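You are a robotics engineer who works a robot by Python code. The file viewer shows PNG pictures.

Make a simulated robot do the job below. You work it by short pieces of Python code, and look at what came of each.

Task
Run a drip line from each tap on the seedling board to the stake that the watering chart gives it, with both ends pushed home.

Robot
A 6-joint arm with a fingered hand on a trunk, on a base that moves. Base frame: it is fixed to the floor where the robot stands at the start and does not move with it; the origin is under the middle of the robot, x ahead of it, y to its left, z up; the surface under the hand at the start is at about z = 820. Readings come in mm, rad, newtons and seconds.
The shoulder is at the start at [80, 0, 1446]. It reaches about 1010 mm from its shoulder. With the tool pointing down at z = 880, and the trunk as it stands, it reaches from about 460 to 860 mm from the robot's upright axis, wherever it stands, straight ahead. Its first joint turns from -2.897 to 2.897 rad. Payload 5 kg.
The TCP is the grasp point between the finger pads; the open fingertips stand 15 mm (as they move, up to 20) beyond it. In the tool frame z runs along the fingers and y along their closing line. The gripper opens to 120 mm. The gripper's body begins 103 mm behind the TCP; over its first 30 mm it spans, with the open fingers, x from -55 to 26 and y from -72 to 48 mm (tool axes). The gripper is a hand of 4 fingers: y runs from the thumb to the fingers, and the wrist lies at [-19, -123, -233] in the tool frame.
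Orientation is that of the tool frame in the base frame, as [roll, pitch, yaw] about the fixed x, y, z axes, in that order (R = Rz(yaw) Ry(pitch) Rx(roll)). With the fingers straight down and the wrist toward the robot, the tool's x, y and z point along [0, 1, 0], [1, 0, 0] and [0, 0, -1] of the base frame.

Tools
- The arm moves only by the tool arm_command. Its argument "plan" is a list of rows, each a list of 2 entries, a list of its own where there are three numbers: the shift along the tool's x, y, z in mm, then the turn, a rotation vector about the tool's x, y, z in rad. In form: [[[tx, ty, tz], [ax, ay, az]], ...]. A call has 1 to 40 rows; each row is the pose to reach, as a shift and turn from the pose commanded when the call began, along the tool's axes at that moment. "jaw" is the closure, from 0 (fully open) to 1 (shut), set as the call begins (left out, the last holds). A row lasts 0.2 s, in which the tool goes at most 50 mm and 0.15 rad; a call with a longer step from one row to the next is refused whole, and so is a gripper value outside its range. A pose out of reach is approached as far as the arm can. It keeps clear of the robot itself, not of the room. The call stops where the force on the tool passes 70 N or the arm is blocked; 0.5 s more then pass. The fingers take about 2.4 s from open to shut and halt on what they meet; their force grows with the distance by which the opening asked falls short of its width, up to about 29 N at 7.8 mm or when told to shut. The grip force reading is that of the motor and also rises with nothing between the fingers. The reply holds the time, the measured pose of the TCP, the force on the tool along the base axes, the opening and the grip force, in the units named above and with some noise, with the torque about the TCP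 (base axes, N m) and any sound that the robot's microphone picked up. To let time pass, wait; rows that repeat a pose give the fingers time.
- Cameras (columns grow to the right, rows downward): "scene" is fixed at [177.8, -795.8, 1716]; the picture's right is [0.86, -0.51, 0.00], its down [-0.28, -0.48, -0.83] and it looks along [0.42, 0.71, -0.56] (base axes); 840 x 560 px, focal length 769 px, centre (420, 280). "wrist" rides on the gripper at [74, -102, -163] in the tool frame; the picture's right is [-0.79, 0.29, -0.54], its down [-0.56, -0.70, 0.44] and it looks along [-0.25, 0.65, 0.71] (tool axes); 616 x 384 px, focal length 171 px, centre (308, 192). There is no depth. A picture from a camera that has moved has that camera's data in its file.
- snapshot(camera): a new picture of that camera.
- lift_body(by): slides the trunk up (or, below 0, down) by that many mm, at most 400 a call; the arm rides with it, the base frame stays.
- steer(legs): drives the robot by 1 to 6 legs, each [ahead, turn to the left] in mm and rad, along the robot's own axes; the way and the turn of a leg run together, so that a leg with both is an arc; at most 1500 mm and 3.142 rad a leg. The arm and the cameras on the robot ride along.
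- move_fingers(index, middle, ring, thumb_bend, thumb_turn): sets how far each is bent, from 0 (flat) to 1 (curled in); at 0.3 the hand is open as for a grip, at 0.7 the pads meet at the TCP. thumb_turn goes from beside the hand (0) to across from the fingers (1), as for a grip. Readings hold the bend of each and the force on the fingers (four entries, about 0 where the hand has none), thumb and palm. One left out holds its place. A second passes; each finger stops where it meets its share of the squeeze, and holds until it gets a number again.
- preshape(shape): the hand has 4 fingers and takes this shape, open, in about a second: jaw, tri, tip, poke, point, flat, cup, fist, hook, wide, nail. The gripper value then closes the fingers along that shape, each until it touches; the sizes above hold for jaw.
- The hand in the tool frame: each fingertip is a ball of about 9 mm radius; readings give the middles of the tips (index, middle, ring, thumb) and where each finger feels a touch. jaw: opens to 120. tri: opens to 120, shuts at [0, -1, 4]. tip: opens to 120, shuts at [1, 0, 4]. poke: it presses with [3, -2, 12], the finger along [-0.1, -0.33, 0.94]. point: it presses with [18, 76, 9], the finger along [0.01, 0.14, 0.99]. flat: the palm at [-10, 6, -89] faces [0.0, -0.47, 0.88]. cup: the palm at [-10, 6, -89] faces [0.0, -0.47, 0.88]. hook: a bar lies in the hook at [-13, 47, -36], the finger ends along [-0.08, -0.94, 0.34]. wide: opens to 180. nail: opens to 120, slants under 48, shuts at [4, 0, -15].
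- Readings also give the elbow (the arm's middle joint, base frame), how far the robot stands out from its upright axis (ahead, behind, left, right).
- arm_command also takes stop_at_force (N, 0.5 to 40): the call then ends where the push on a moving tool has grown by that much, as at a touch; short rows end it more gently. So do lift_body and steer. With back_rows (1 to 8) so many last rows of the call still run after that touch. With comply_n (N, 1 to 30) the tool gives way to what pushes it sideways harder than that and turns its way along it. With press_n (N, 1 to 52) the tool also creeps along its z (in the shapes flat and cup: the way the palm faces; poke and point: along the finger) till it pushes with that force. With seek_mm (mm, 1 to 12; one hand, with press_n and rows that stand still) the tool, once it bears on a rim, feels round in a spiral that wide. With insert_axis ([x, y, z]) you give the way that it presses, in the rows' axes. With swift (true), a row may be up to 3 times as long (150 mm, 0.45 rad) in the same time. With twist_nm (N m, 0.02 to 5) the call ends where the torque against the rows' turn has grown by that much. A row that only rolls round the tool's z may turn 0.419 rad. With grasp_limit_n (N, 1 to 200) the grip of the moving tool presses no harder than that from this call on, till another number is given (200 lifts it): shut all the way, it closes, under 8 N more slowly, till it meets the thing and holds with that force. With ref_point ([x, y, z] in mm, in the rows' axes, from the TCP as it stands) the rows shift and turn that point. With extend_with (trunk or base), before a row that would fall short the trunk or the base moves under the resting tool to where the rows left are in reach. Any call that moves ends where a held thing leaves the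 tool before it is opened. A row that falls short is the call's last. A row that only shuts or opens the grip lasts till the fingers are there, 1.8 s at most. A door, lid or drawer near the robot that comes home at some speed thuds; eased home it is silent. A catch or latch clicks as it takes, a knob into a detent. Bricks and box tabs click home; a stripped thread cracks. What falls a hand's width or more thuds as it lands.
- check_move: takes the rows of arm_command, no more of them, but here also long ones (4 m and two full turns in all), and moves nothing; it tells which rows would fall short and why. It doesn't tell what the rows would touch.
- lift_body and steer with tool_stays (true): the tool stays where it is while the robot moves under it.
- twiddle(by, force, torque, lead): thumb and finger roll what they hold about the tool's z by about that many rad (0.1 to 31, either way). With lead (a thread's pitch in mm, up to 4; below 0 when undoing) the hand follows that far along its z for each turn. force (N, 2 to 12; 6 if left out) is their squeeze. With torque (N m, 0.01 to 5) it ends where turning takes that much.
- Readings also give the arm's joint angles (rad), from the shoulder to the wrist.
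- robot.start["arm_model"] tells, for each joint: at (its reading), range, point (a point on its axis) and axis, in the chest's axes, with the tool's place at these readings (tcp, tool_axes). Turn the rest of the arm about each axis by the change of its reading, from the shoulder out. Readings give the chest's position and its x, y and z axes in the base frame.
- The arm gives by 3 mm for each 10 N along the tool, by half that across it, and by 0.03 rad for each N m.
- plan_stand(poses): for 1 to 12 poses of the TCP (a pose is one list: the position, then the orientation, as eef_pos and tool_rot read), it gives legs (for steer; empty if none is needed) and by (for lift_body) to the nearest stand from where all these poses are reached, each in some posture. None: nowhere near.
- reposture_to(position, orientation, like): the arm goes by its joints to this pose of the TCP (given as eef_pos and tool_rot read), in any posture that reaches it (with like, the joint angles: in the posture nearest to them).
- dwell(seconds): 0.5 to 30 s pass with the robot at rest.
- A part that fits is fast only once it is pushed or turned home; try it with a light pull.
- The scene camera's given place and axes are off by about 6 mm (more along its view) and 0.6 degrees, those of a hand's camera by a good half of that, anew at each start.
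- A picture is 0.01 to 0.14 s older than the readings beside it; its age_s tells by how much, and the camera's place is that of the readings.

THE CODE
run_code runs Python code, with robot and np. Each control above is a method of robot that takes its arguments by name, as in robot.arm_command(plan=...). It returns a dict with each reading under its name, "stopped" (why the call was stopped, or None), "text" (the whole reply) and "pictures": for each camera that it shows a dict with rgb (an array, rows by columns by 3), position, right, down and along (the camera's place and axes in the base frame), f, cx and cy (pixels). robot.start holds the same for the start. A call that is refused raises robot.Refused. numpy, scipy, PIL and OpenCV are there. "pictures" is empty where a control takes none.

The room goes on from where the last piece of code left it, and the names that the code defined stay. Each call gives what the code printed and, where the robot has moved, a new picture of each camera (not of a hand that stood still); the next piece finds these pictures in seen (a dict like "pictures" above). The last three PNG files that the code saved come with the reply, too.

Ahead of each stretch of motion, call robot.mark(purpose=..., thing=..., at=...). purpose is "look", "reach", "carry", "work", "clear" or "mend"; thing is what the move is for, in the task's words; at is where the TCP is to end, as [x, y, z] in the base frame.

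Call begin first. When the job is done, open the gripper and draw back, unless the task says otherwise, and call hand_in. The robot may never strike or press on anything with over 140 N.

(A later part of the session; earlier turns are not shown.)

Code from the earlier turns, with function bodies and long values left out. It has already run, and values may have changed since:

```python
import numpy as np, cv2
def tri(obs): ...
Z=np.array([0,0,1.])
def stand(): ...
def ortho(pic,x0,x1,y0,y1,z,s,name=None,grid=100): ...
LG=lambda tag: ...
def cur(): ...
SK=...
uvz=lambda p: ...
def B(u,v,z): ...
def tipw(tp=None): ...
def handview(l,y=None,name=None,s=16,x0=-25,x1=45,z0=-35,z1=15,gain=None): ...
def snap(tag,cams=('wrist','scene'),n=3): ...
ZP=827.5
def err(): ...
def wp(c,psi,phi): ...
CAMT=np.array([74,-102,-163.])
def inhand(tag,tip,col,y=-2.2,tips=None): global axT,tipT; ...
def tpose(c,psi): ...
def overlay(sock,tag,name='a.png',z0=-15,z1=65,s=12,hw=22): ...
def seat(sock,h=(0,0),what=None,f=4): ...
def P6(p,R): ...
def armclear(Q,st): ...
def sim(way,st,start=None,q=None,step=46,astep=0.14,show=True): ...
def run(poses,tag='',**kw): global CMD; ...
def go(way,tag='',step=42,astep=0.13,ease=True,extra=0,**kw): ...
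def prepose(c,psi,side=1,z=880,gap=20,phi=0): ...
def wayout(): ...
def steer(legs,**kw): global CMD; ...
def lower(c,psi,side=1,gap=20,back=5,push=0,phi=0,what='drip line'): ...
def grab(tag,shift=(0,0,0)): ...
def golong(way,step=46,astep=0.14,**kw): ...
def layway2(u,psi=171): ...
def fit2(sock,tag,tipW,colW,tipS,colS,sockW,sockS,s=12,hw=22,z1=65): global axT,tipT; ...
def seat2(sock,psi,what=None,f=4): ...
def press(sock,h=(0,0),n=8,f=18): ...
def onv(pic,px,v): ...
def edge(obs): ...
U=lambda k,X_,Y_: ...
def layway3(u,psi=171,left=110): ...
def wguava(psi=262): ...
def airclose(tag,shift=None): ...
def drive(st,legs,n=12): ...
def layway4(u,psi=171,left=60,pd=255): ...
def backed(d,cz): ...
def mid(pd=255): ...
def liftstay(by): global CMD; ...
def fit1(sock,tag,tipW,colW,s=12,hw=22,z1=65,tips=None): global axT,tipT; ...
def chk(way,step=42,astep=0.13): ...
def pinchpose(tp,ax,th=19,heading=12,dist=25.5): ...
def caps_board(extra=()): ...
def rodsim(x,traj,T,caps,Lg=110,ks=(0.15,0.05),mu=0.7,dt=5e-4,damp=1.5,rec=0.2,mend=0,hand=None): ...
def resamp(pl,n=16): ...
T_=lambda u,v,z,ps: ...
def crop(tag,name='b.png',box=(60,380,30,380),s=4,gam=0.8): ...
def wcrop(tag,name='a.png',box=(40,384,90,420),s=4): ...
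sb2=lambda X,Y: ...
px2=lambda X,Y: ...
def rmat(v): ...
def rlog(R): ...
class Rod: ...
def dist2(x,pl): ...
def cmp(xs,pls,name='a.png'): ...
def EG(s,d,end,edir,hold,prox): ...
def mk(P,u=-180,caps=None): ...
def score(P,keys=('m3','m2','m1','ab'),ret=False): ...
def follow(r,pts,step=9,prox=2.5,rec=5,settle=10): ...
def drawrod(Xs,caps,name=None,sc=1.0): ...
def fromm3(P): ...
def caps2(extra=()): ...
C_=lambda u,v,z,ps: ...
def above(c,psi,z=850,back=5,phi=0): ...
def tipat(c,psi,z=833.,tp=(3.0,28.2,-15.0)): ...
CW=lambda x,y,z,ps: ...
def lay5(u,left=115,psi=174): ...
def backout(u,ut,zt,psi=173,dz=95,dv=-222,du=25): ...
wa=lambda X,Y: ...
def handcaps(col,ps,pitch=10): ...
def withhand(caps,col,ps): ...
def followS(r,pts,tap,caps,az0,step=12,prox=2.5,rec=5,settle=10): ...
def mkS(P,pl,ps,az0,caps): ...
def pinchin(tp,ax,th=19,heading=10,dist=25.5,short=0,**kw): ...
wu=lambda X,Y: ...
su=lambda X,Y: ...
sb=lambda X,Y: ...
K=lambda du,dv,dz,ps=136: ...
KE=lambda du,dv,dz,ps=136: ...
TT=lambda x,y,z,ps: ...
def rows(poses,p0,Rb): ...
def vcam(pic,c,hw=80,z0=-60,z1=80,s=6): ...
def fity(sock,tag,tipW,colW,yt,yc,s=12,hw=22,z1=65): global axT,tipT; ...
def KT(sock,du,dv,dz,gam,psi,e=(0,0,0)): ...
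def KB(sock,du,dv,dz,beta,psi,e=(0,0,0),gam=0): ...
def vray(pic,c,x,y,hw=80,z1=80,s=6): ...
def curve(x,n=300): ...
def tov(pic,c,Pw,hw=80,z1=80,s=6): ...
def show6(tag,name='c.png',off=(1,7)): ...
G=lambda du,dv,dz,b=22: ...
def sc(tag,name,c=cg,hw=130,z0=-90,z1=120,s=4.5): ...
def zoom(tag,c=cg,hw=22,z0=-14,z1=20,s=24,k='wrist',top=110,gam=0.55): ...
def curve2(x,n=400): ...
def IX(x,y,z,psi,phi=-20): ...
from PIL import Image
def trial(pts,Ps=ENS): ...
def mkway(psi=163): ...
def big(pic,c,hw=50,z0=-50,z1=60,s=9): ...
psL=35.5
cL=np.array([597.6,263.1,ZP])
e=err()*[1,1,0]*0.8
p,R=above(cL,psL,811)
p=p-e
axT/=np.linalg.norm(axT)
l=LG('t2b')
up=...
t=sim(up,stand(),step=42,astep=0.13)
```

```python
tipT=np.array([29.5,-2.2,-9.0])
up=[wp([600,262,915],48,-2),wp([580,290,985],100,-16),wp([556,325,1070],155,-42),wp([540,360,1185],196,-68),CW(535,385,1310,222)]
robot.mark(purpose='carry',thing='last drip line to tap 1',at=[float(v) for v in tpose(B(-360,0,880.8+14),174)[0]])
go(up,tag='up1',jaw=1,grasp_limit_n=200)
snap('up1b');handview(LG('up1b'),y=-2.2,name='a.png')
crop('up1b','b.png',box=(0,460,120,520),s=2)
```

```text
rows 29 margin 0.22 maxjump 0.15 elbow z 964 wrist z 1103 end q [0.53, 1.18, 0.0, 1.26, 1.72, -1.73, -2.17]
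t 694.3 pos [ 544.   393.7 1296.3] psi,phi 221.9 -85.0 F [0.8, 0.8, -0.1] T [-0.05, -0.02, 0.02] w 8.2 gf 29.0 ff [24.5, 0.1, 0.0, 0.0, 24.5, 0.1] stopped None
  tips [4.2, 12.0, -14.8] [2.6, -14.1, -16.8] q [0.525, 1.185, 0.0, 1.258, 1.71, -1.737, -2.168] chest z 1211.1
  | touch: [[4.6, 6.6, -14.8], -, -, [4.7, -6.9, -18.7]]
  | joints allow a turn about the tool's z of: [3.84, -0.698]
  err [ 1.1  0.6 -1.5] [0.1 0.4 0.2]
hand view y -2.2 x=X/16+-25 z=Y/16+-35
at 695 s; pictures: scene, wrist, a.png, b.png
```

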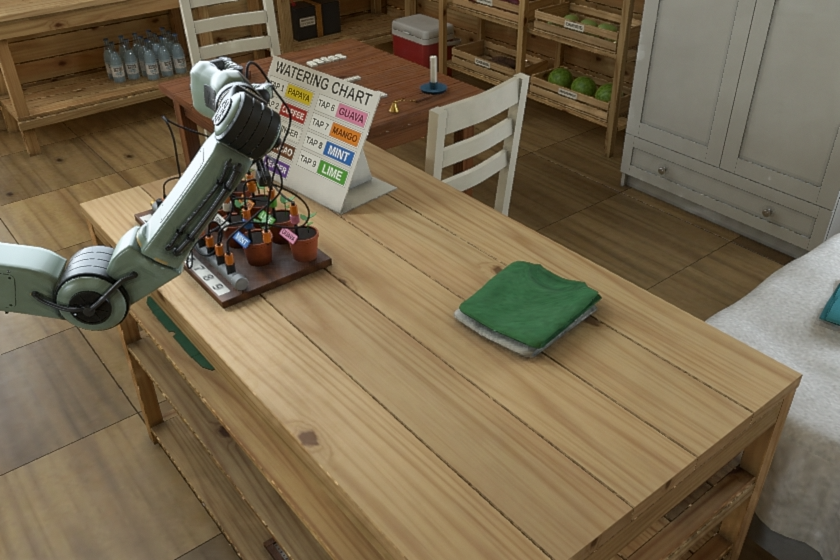

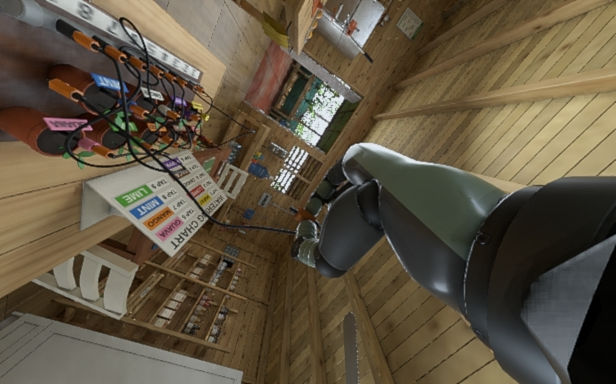

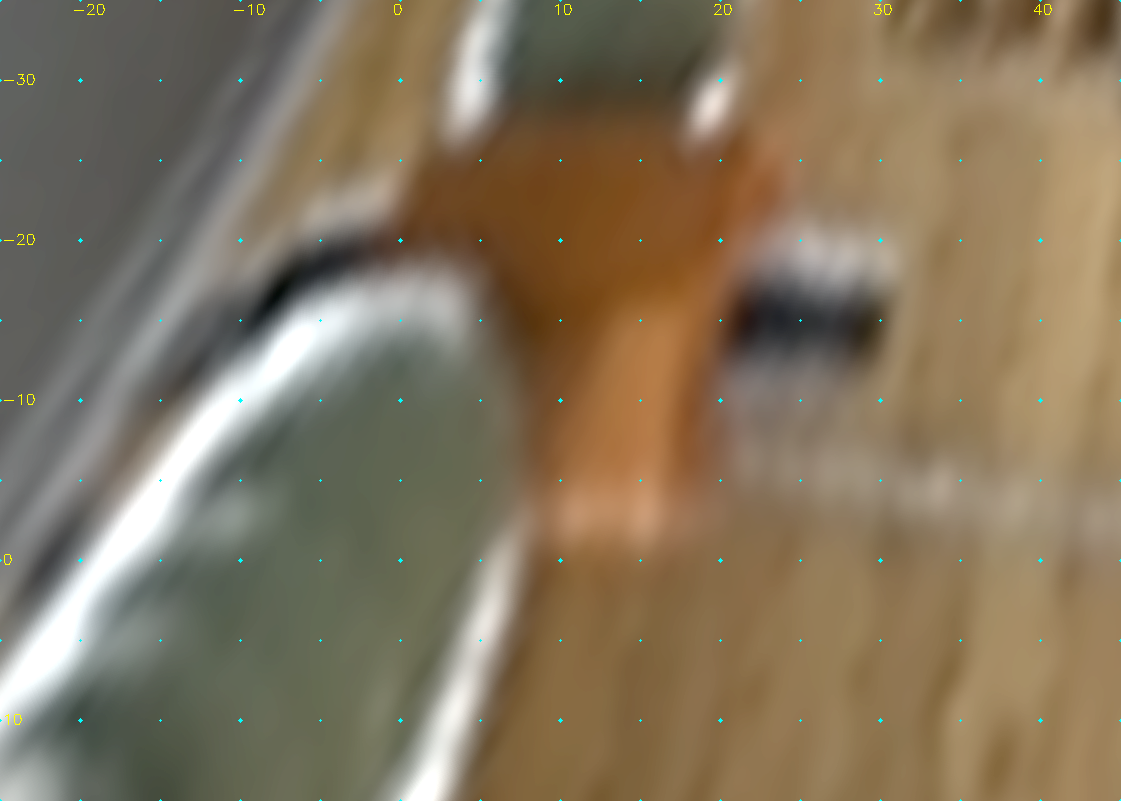

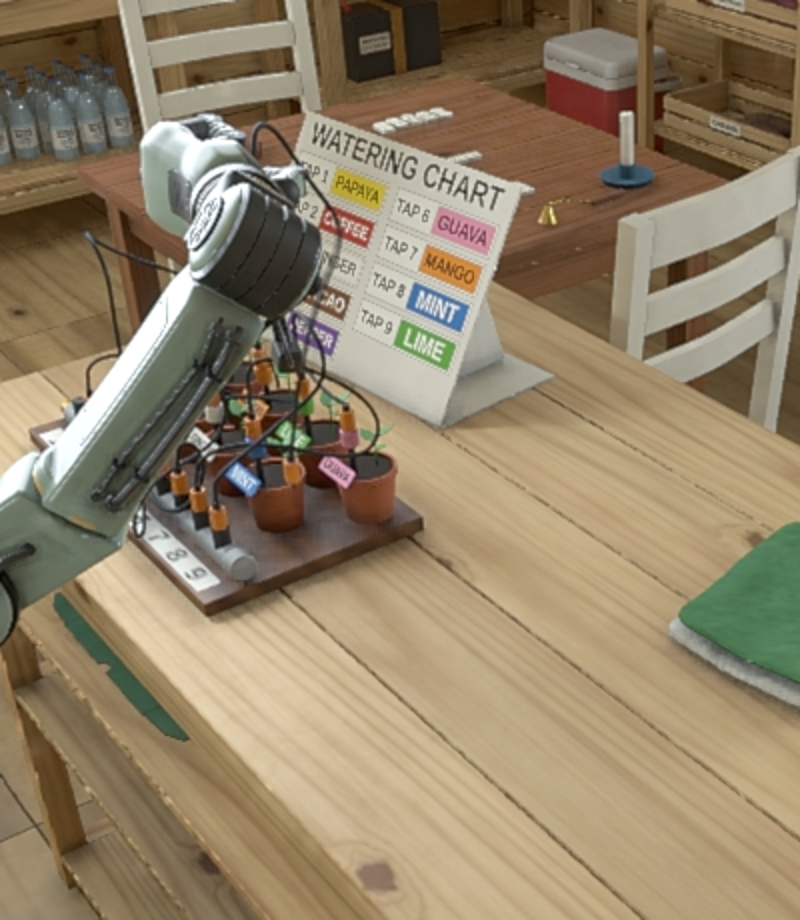

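```python
Pc=LG('up1b')['pics']
im=Pc['wrist']['rgb'].astype(float)[0:270,0:330];im=(255*(im/230).clip(0,1)**0.75).astype(np.uint8)
Image.fromarray(im).resize((330*4,270*4),Image.BICUBIC).save('a.png')
crop('up1b','b.png',box=(50,300,180,350),s=5)
print(uvz(cur()[0]))
```

```text
[ 160.7   26.5 1296.6]
at 695 s; pictures: a.png, b.png
```

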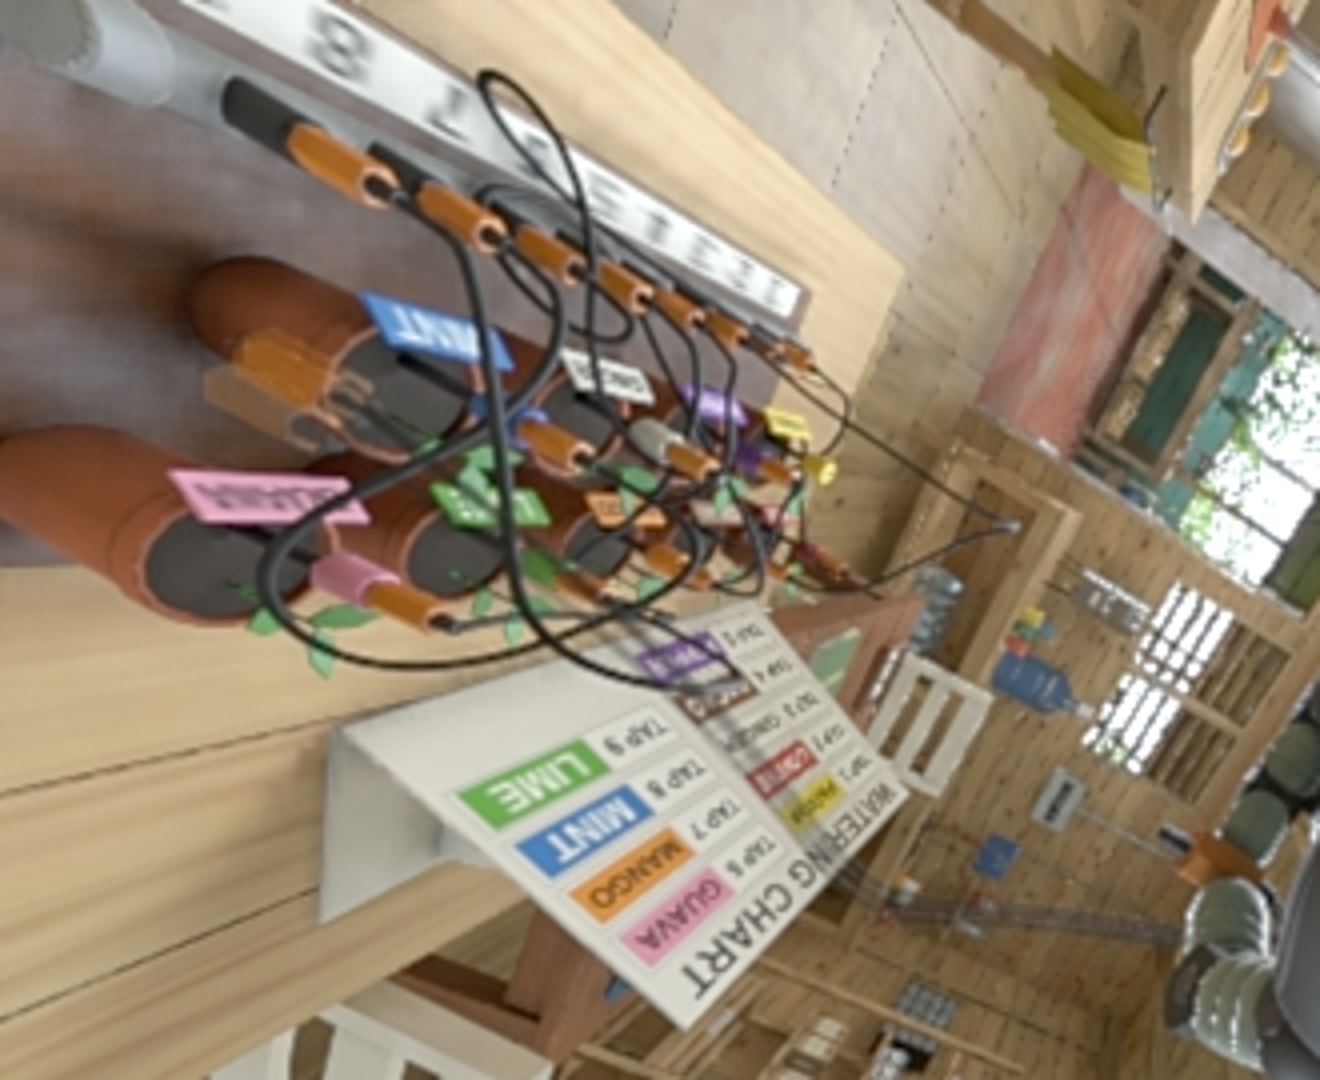

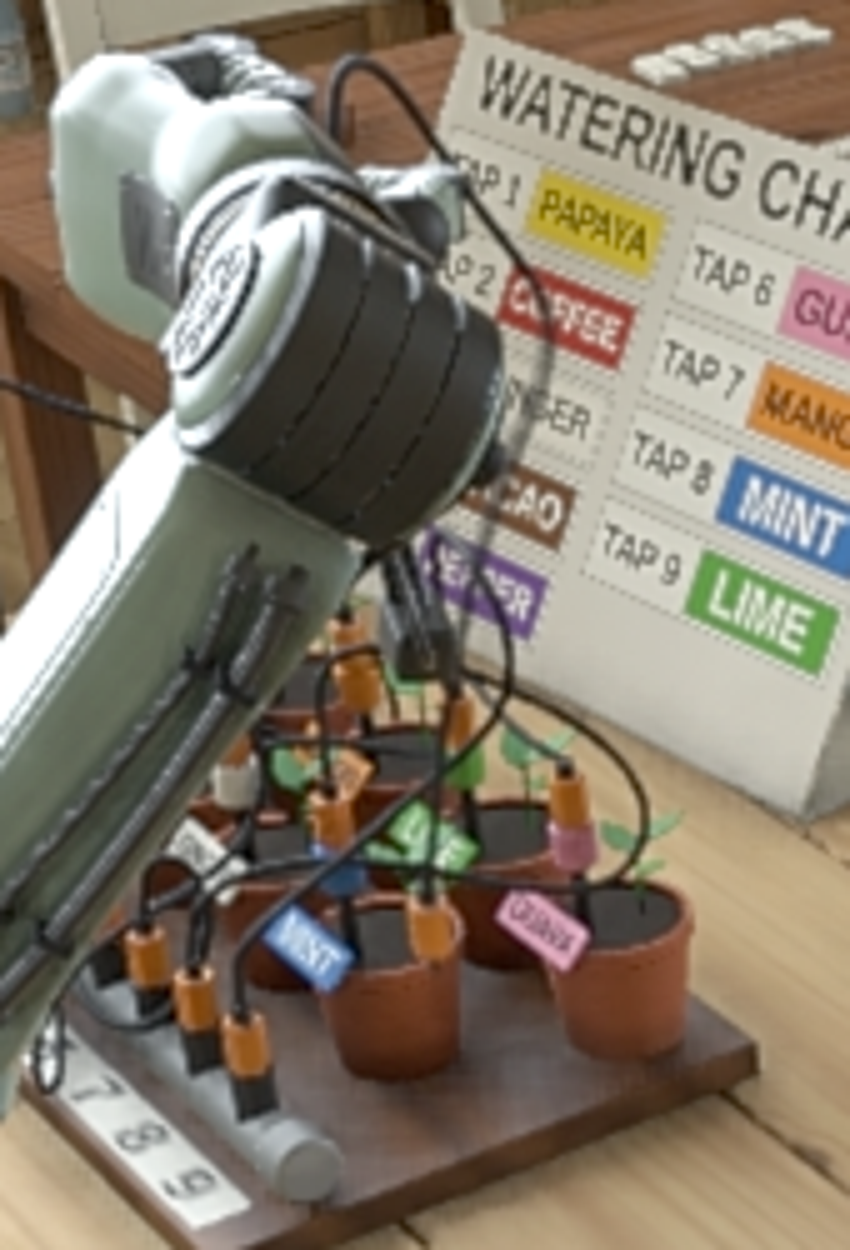

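```python
c1,e1=tri([(Pc['wrist'],70,93),(Pc['scene'],266,236)]);print('twin',uvz(c1))
tipT=np.array([29.8,-2.2,-12.0]);axT=np.array([1,-0.04,0.05]);axT/=np.linalg.norm(axT)
w2=[C_(95,-95,1305,234),C_(10,-190,1295,246)]+layway4(-360,psi=173,left=40,pd=253)
t=sim(w2,stand(),step=42,astep=0.13);r_=chk(w2)
for p,R in w2: print('tcp',uvz(p).round(0),'cam',uvz(p+R@CAMT).round(0),'thumb',uvz(p+R@np.array([3,-58,-20.])).round(0))
```

```text
twin [ 59.4  61.9 948.4]
rows 32 margin 0.25 maxjump 0.31 elbow z 839 wrist z 950 end q [-0.75, 0.44, 0.0, 1.51, -0.75, -0.52, -0.82]
   clearance 120 [-298. -243.  950.]
every row is in reach
fingertips at the last pose, as now bent (base frame): [[445.0, 919.0, 917.0], [391.0, 910.0, 935.0], [384.0, 908.0, 958.0], [441.0, 892.0, 918.0]]
tcp [  85.  -86. 1293.] cam [ 273. -131. 1223.] thumb [ 139.  -59. 1289.]
tcp [  -2. -184. 1283.] cam [ 192. -188. 1213.] thumb [  46. -145. 1279.]
tcp [-388. -170. 1242.] cam [-195. -151. 1172.] thumb [-345. -126. 1238.]
tcp [-413. -195. 1132.] cam [-220. -176. 1062.] thumb [-370. -151. 1128.]
tcp [-412. -184. 1047.] cam [-218. -181.  977.] thumb [-366. -144. 1043.]
tcp [-404. -120. 1007.] cam [-227. -199.  937.] thumb [-345. -103. 1003.]
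tcp [-374.  -34.  962.] cam [-284. -206.  892.] thumb [-318.  -58.  958.]
tcp [-358.   13.  924.] cam [-305. -173.  854.] thumb [-307.  -21.  920.]
at 697 s; pictures: scene, wrist
```

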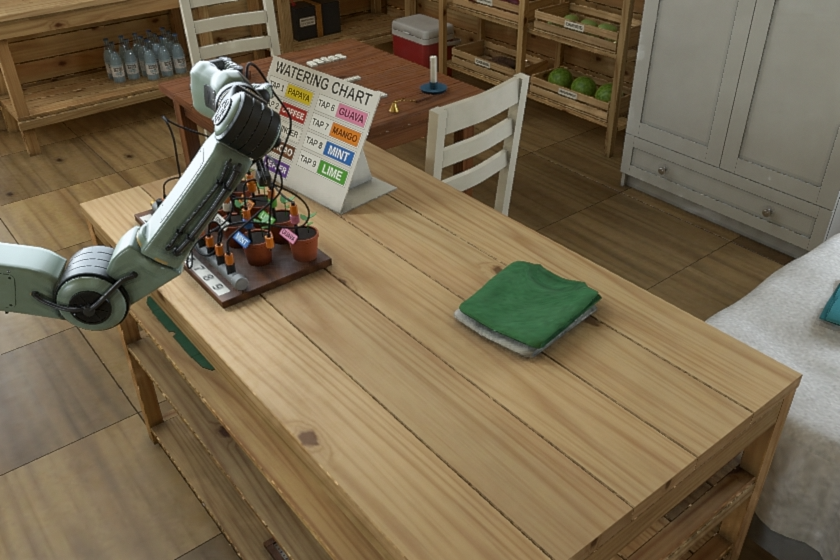

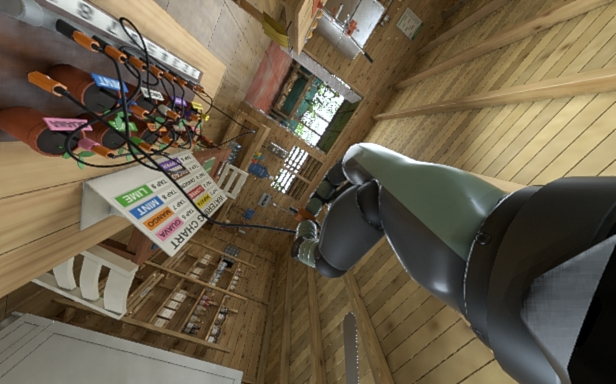

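```python
snap('up1c',n=1);Pc=LG('up1c')['pics']
def blob(pic,guess,r=18):
    im=pic['rgb'].astype(float);x,y=int(guess[0]),int(guess[1]);w=im[y-r:y+r,x-r:x+r]
    return Image.fromarray(w.astype(np.uint8)).resize((2*r*10,2*r*10),Image.BICUBIC)
Image.fromarray(np.hstack([np.array(blob(Pc['wrist'],(48,84),30)),np.array(blob(Pc['scene'],(268,240),30))])).save('a.png')
w2=[C_(172,-80,1322,228),C_(125,-195,1312,240),C_(-20,-205,1292,248)]+layway4(-360,psi=173,left=45,pd=253)
t=sim(w2,stand(),step=42,astep=0.13);r_=chk(w2)
```

```text
rows 34 margin 0.21 maxjump 0.31 elbow z 840 wrist z 950 end q [-0.75, 0.44, 0.0, 1.51, -0.75, -0.52, -0.82]
   clearance 120 [-298. -243.  950.]
every row is in reach
fingertips at the last pose, as now bent (base frame): [[445.0, 919.0, 917.0], [391.0, 910.0, 935.0], [384.0, 908.0, 958.0], [441.0, 892.0, 918.0]]
at 697 s; pictures: scene, wrist, a.png
```

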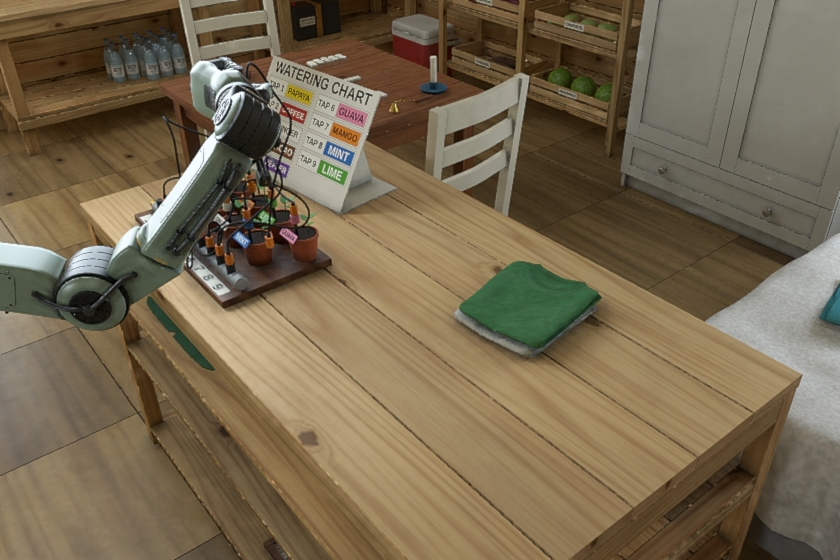

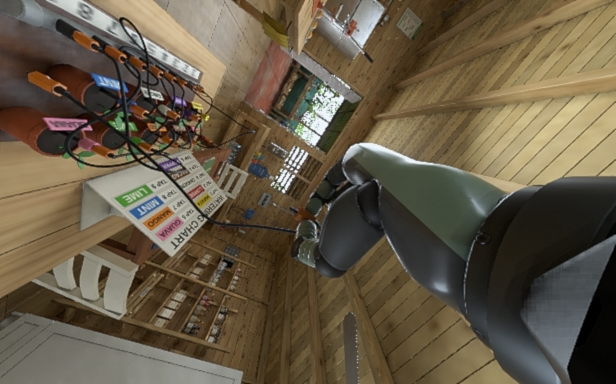

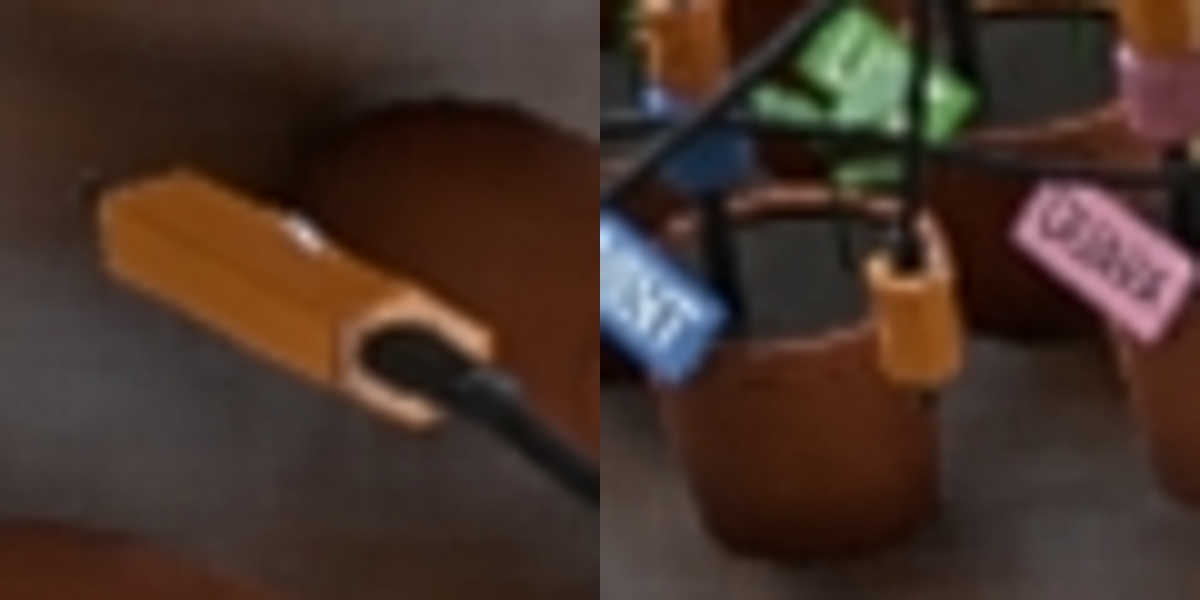

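```python
c1,e1=tri([(Pc['wrist'],46,83),(Pc['scene'],269.5,242)]);print('twin',uvz(c1))
robot.mark(purpose='carry',thing='last drip line to tap 1',at=[float(v) for v in w2[-1][0]])
go(w2,tag='t1',jaw=1,grasp_limit_n=200)
snap('t1a');overlay('tap1','t1a')
crop('t1a','b.png',box=(110,340,20,260),s=4)
print(tipw()-SK['tap1'])
```

```text
twin [ 85.3  54.7 949.3]
rows 34 margin 0.21 maxjump 0.31 elbow z 840 wrist z 950 end q [-0.75, 0.44, 0.0, 1.51, -0.75, -0.52, -0.82]
t 704.2 pos [458.7 906.1 919.4] psi,phi 173.2 -87.2 F [0.0, 0.4, 0.3] T [-0.02, -0.05, 0.02] w 8.3 gf 29.5 ff [25.6, 0.0, 0.0, 0.0, 24.1, 0.0] stopped None
  tips [5.6, 11.3, -15.5] [4.0, -15.6, -16.9] q [-0.747, 0.44, 0.0, 1.503, -0.749, -0.517, -0.829] chest z 1211.1
  | touch: [[5.1, 6.0, -14.7], -, -, [4.2, -8.0, -16.8]]
  | joints allow a turn about the tool's z of: [0.0, -2.094]
  err [-0.8  1.  -4.6] [-0.2 -0.1 -0.6]
[-1.3 -0.4  9.6]
at 705 s; pictures: scene, wrist, a.png, b.png
```

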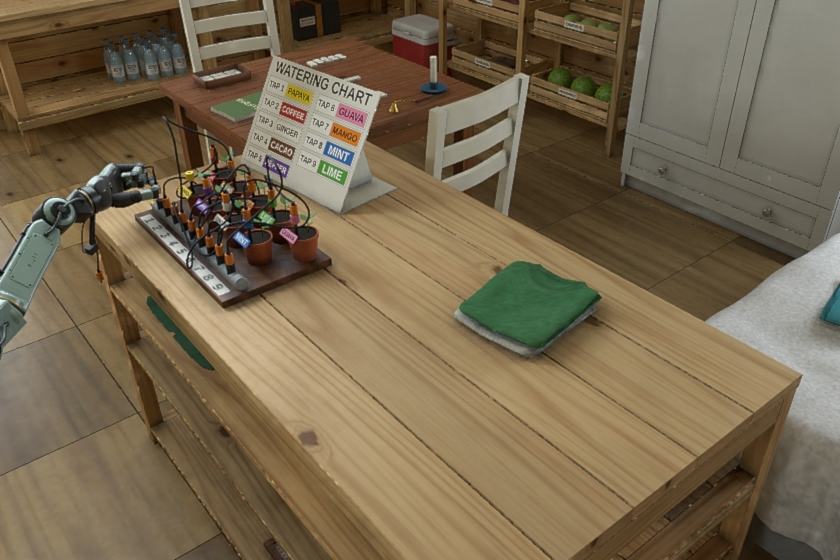

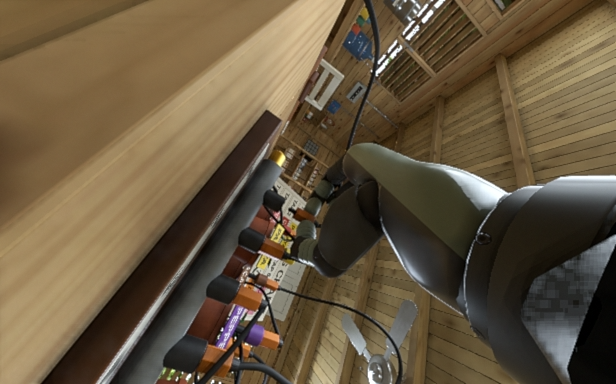

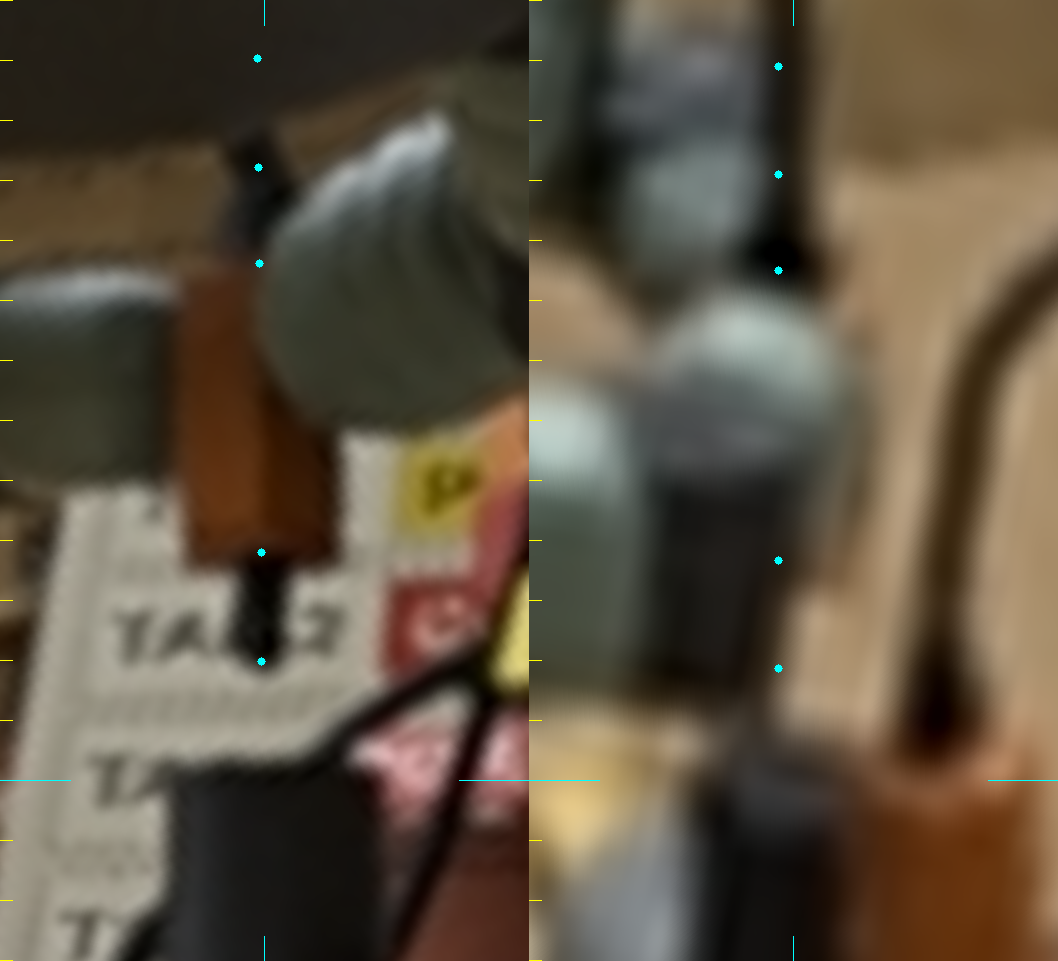

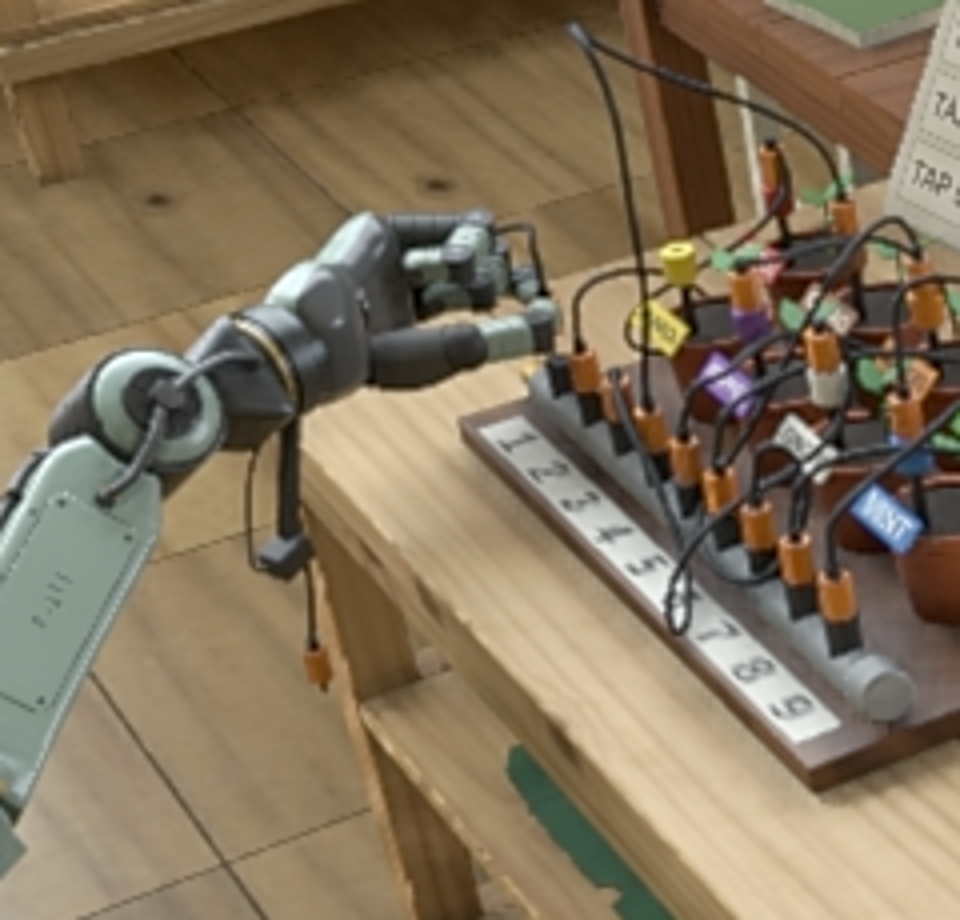

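```python
snap('t1b',n=6)
z1_=zoom('t1b',SK['tap1'],hw=22,z0=-25,z1=65,s=12,k='scene',top=200,gam=0.7)
z2_=zoom('t1b',SK['tap1'],hw=22,z0=-25,z1=65,s=12,k='wrist',top=120,gam=0.6)
Image.fromarray(np.hstack([z2_,z1_])).save('a.png')
handview(LG('t1b'),y=-2.2,name='b.png')
```

```text
hand view y -2.2 x=X/16+-25 z=Y/16+-35
at 709 s; pictures: a.png, b.png
```

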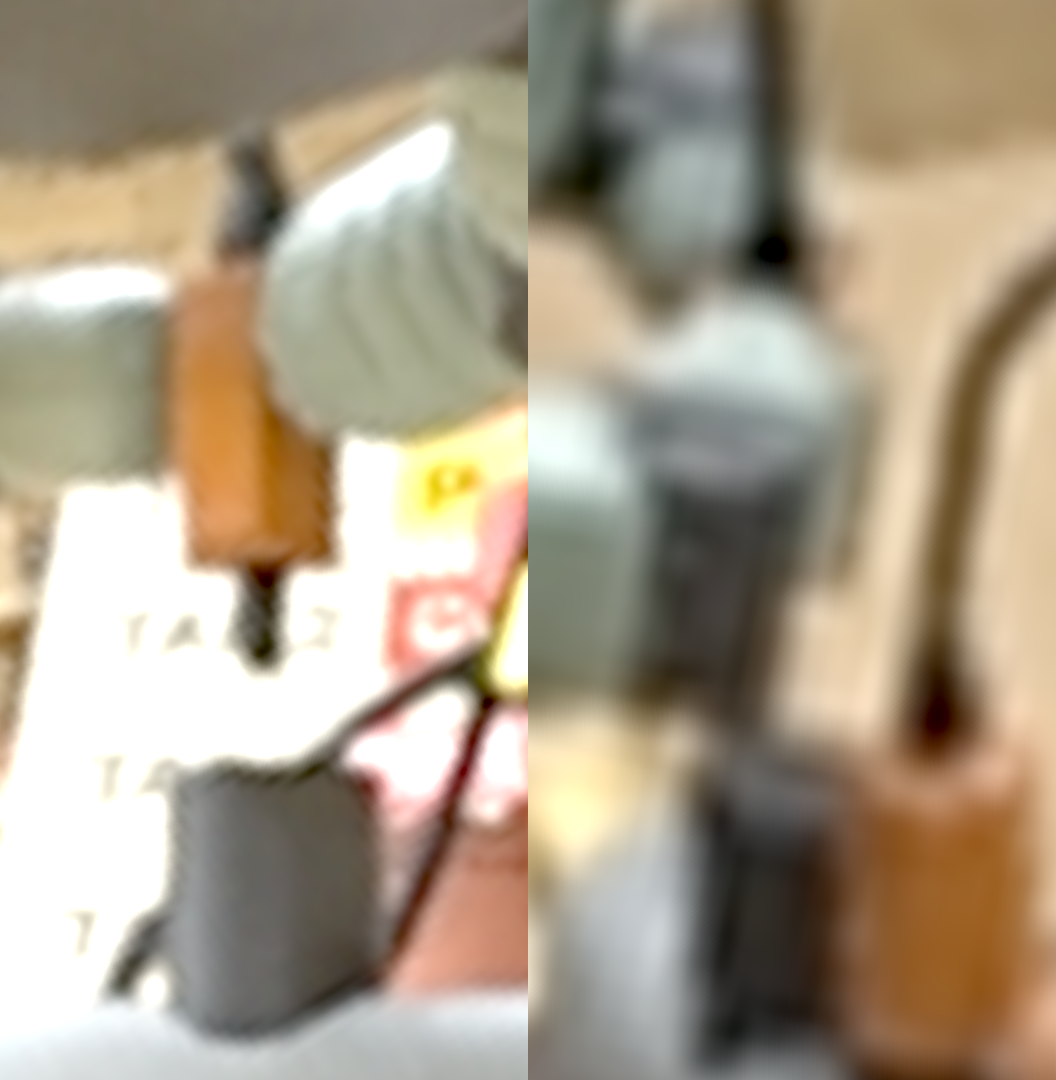

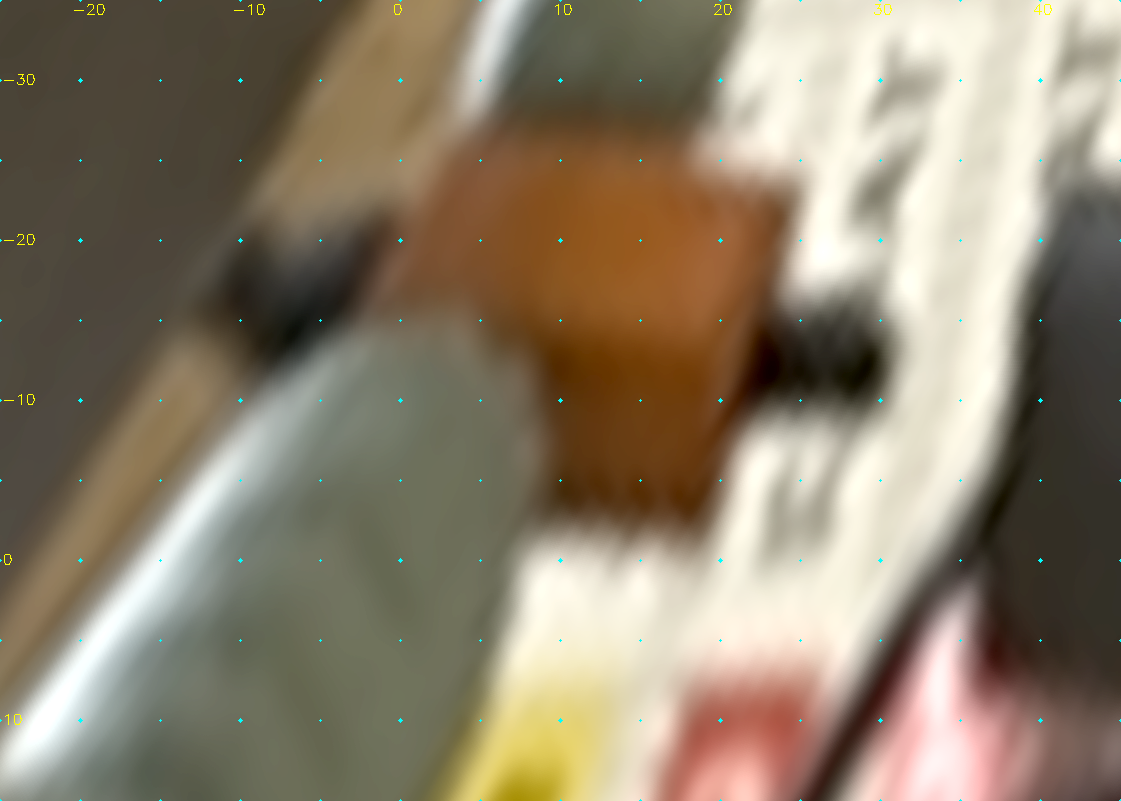

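```python
fit2('tap1','t1b',(260,665),(255,180),765,772,277,792)
d=seat2('tap1',173,'last drip line into tap 1')
snap('t1c');overlay('tap1','t1c')
```

```text
tip off [-2.2  0.5  9.6] lean 1.6 tipT [ 30.   -1.5 -13.1] pitch 2.1 side -3.1
rows 8 margin 1.07 maxjump 0.03 elbow z 857 wrist z 924 end q [-0.75, 0.43, 0.0, 1.46, -0.87, -0.46, -0.69]
t 711.3 pos [460.3 904.9 911.5] psi,phi 173.2 -87.6 F [-0.2, 0.7, 1.7] T [0.02, 0.02, -0.01] w 8.2 gf 29.4 ff [26.0, 0.1, 0.0, 0.0, 25.2, 0.1] stopped stopped in row 6: the force on the tool changed by as much as was asked; the commanded pose now lies on the row's line, as far along as the tool got
  tips [7.5, 11.2, -14.6] [3.3, -14.0, -18.1] q [-0.744, 0.433, 0.0, 1.478, -0.81, -0.476, -0.75] chest z 1211.1
  | touch: [[6.5, 6.1, -16.2], -, -, [3.6, -7.0, -17.0]]
  | joints allow a turn about the tool's z of: [0.0, -2.094]
  | stopped in row 6: the force on the tool changed by as much as was asked; the commanded pose now lies on the row's line, as far along as the tool got
tip rel [0.1 0.7 1.2] axis [-0.01, -0.0, -1.0]
at 712 s; pictures: scene, wrist, a.png
```

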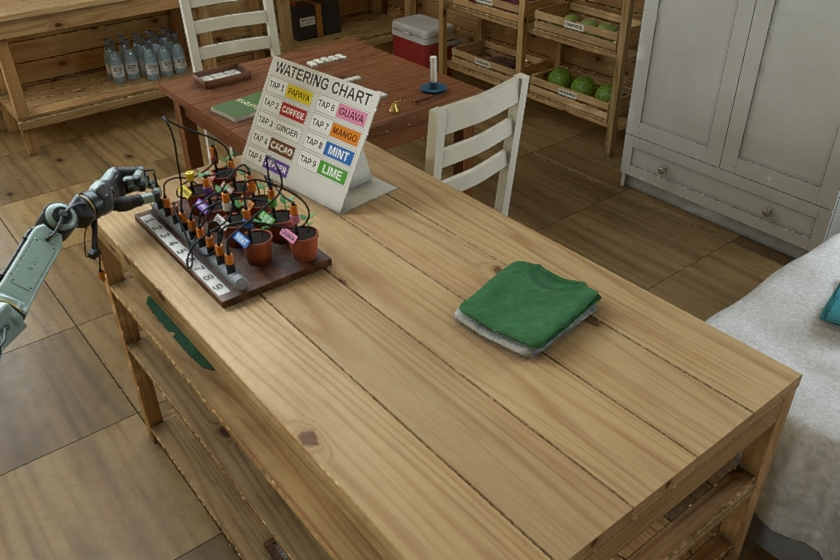

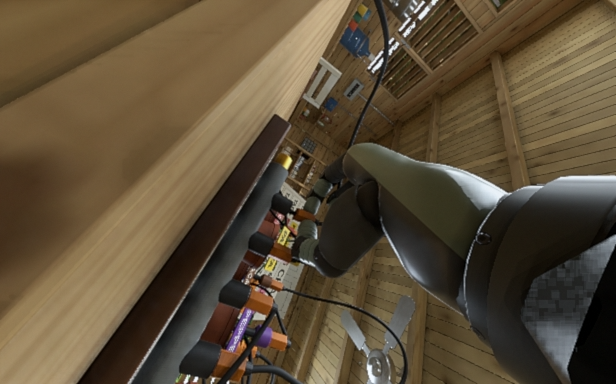

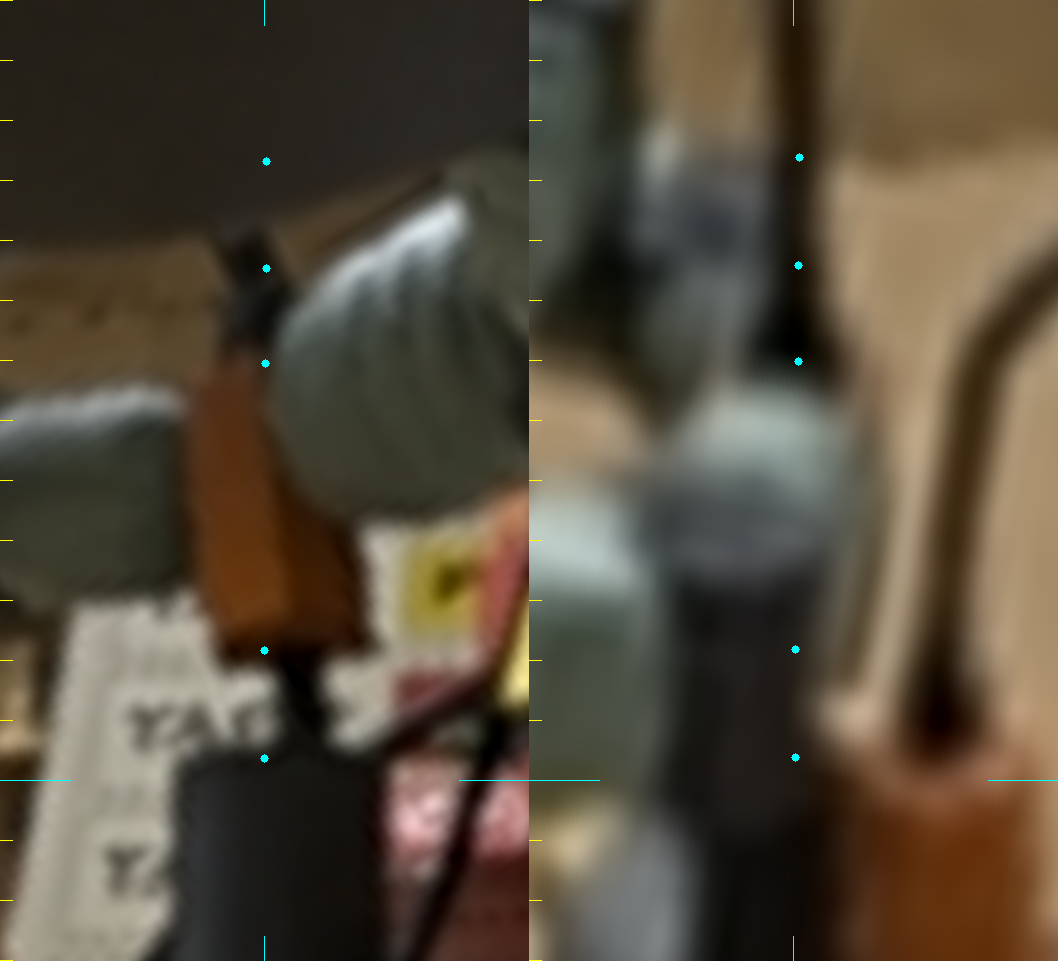

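```python
def knuck(p,R): 
    k=p+R@np.array([3,-45,-18.]);return uvz(k),np.linalg.norm((k-SK['tap2'])[:2])
print(knuck(*cur()))
l=LG('t2e');k=l['pos']+l['R']@np.array([3,-45,-18.]);print('line 2 case',uvz(k),np.linalg.norm((k-SK['tap3'])[:2]))
psi=159
p0,Rc=cur();e=np.array([-0.8,1.0,-4.0])
way=[(p0+7*Z-e*[0,0,1],Rc),KB('tap1',0,0,8,0,psi,e)]
print(knuck(*KB('tap1',0,0,-9,0,psi)))
t=sim(way+[KB('tap1',0,0,-9,0,psi)],stand(),step=10,astep=0.06)
robot.mark(purpose='mend',thing='last drip line into tap 1',at=[float(v) for v in way[-1][0]])
go(way,step=10,astep=0.07,jaw=1,grasp_limit_n=200)
snap('t1d');overlay('tap1','t1d');print(tipw()-SK['tap1'])
```

```text
(array([-317.8,  -14.9,  907.5]), np.float64(15.10572942295857))
line 2 case [-275.2  -20.6  893. ] 21.20062019817945
(array([-322.8,  -25.2,  896.6]), np.float64(26.353013907539783))
rows 9 margin 1.07 maxjump 0.12 elbow z 858 wrist z 923 end q [-0.83, 0.52, 0.0, 1.3, -1.28, -0.71, -0.31]
   clearance 107 [-357. -251.  923.]
rows 6 margin 1.07 maxjump 0.14 elbow z 858 wrist z 940 end q [-0.83, 0.53, 0.0, 1.34, -1.22, -0.73, -0.39]
t 713.3 pos [459.2 900.2 921.9] psi,phi 158.9 -88.5 F [-0.2, -0.2, 0.2] T [-0.03, -0.01, 0.03] w 8.5 gf 29.0 ff [26.3, 0.0, 0.0, 0.0, 26.3, 0.0] stopped None
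  tips [4.2, 12.1, -15.1] [5.9, -14.0, -16.3] q [-0.833, 0.529, 0.0, 1.337, -1.239, -0.726, -0.382] chest z 1211.1
  | touch: [[4.8, 5.8, -16.3], -, -, [5.0, -8.6, -16.7]]
  | joints allow a turn about the tool's z of: [1.047, -1.745]
  err [-0.8  0.5 -0.5] [ 0.1 -0.6 -0.1]
[ 2.  -1.6 11.2]
at 714 s; pictures: scene, wrist, a.png
```

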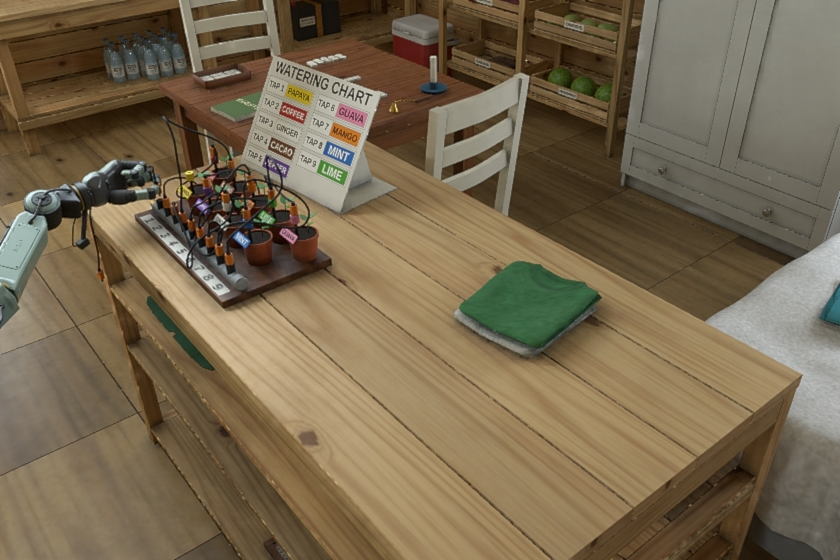

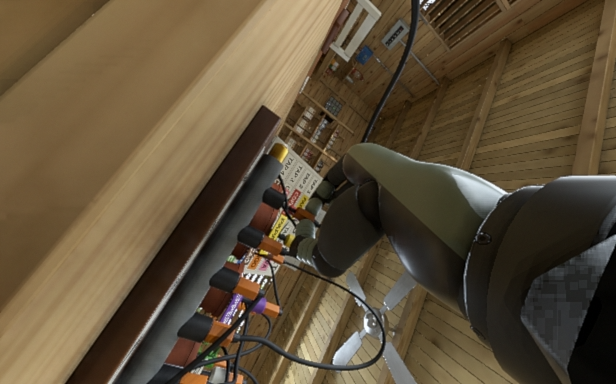

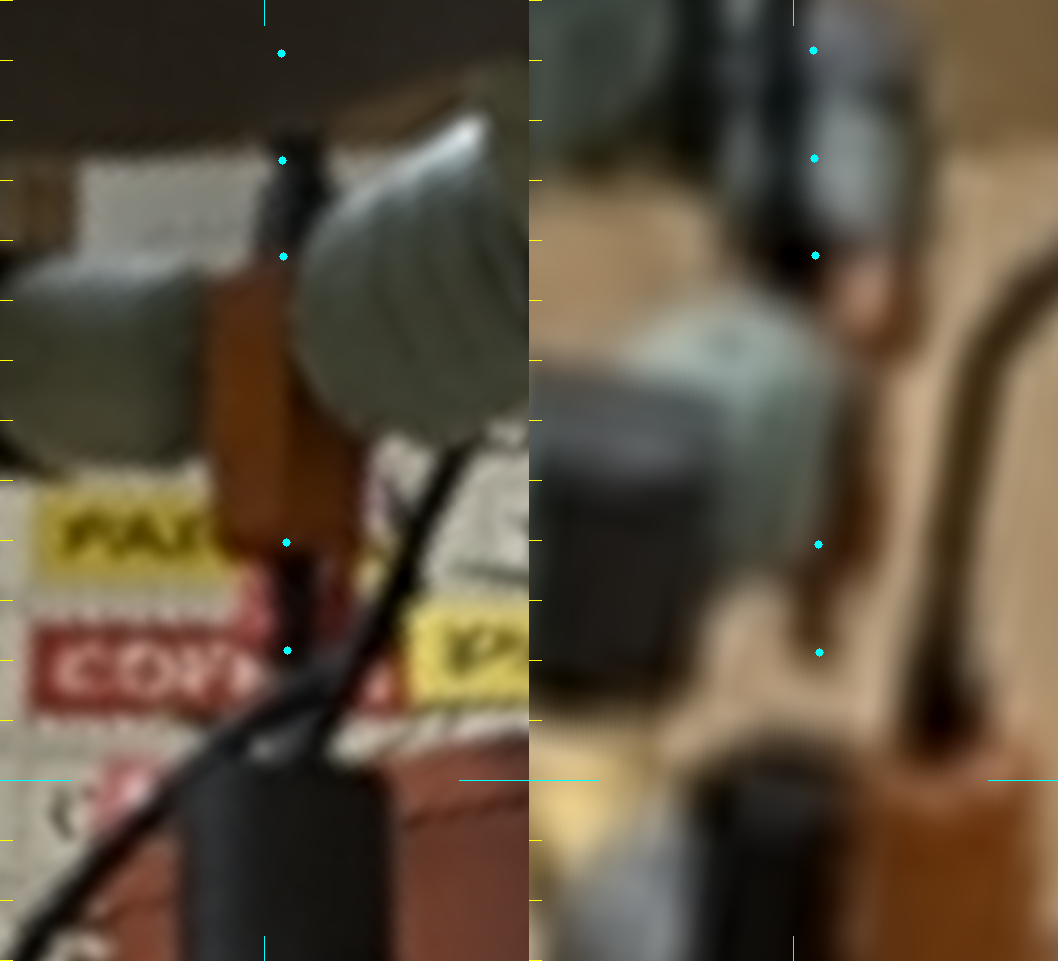

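```python
fit2('tap1','t1d',(296,658),(295,165),812,795,288,790)
d=seat2('tap1',159,'last drip line into tap 1')
snap('t1e');overlay('tap1','t1e')
```

```text
tip off [ 1.8 -0.3 10.2] lean 2.1 tipT [ 31.1  -0.4 -13.7] pitch 3.2 side -1.8
rows 7 margin 1.22 maxjump 0.05 elbow z 878 wrist z 932 end q [-0.83, 0.52, 0.0, 1.32, -1.21, -0.73, -0.39]
t 715.5 pos [459.7 899.9 908.7] psi,phi 158.9 -87.2 F [-1.0, 1.0, 0.9] T [0.02, 0.05, 0.04] w 8.4 gf 28.8 ff [26.9, 0.1, 0.1, 0.0, 26.7, 0.0] stopped stopped in row 7: the force on the tool changed by as much as was asked; the commanded pose now lies on the row's line, as far along as the tool got
  tips [4.2, 12.1, -15.1] [3.8, -14.3, -18.2] q [-0.833, 0.529, 0.0, 1.321, -1.21, -0.733, -0.4] chest z 1211.1
  | touch: [[4.8, 6.2, -15.8], -, -, [3.9, -8.4, -17.3]]
  | joints allow a turn about the tool's z of: [1.047, -1.571]
  | stopped in row 7: the force on the tool changed by as much as was asked; the commanded pose now lies on the row's line, as far along as the tool got
tip rel [-0.3 -0.1 -2.5] axis [0.01, -0.0, -1.0]
at 716 s; pictures: scene, wrist, a.png
```

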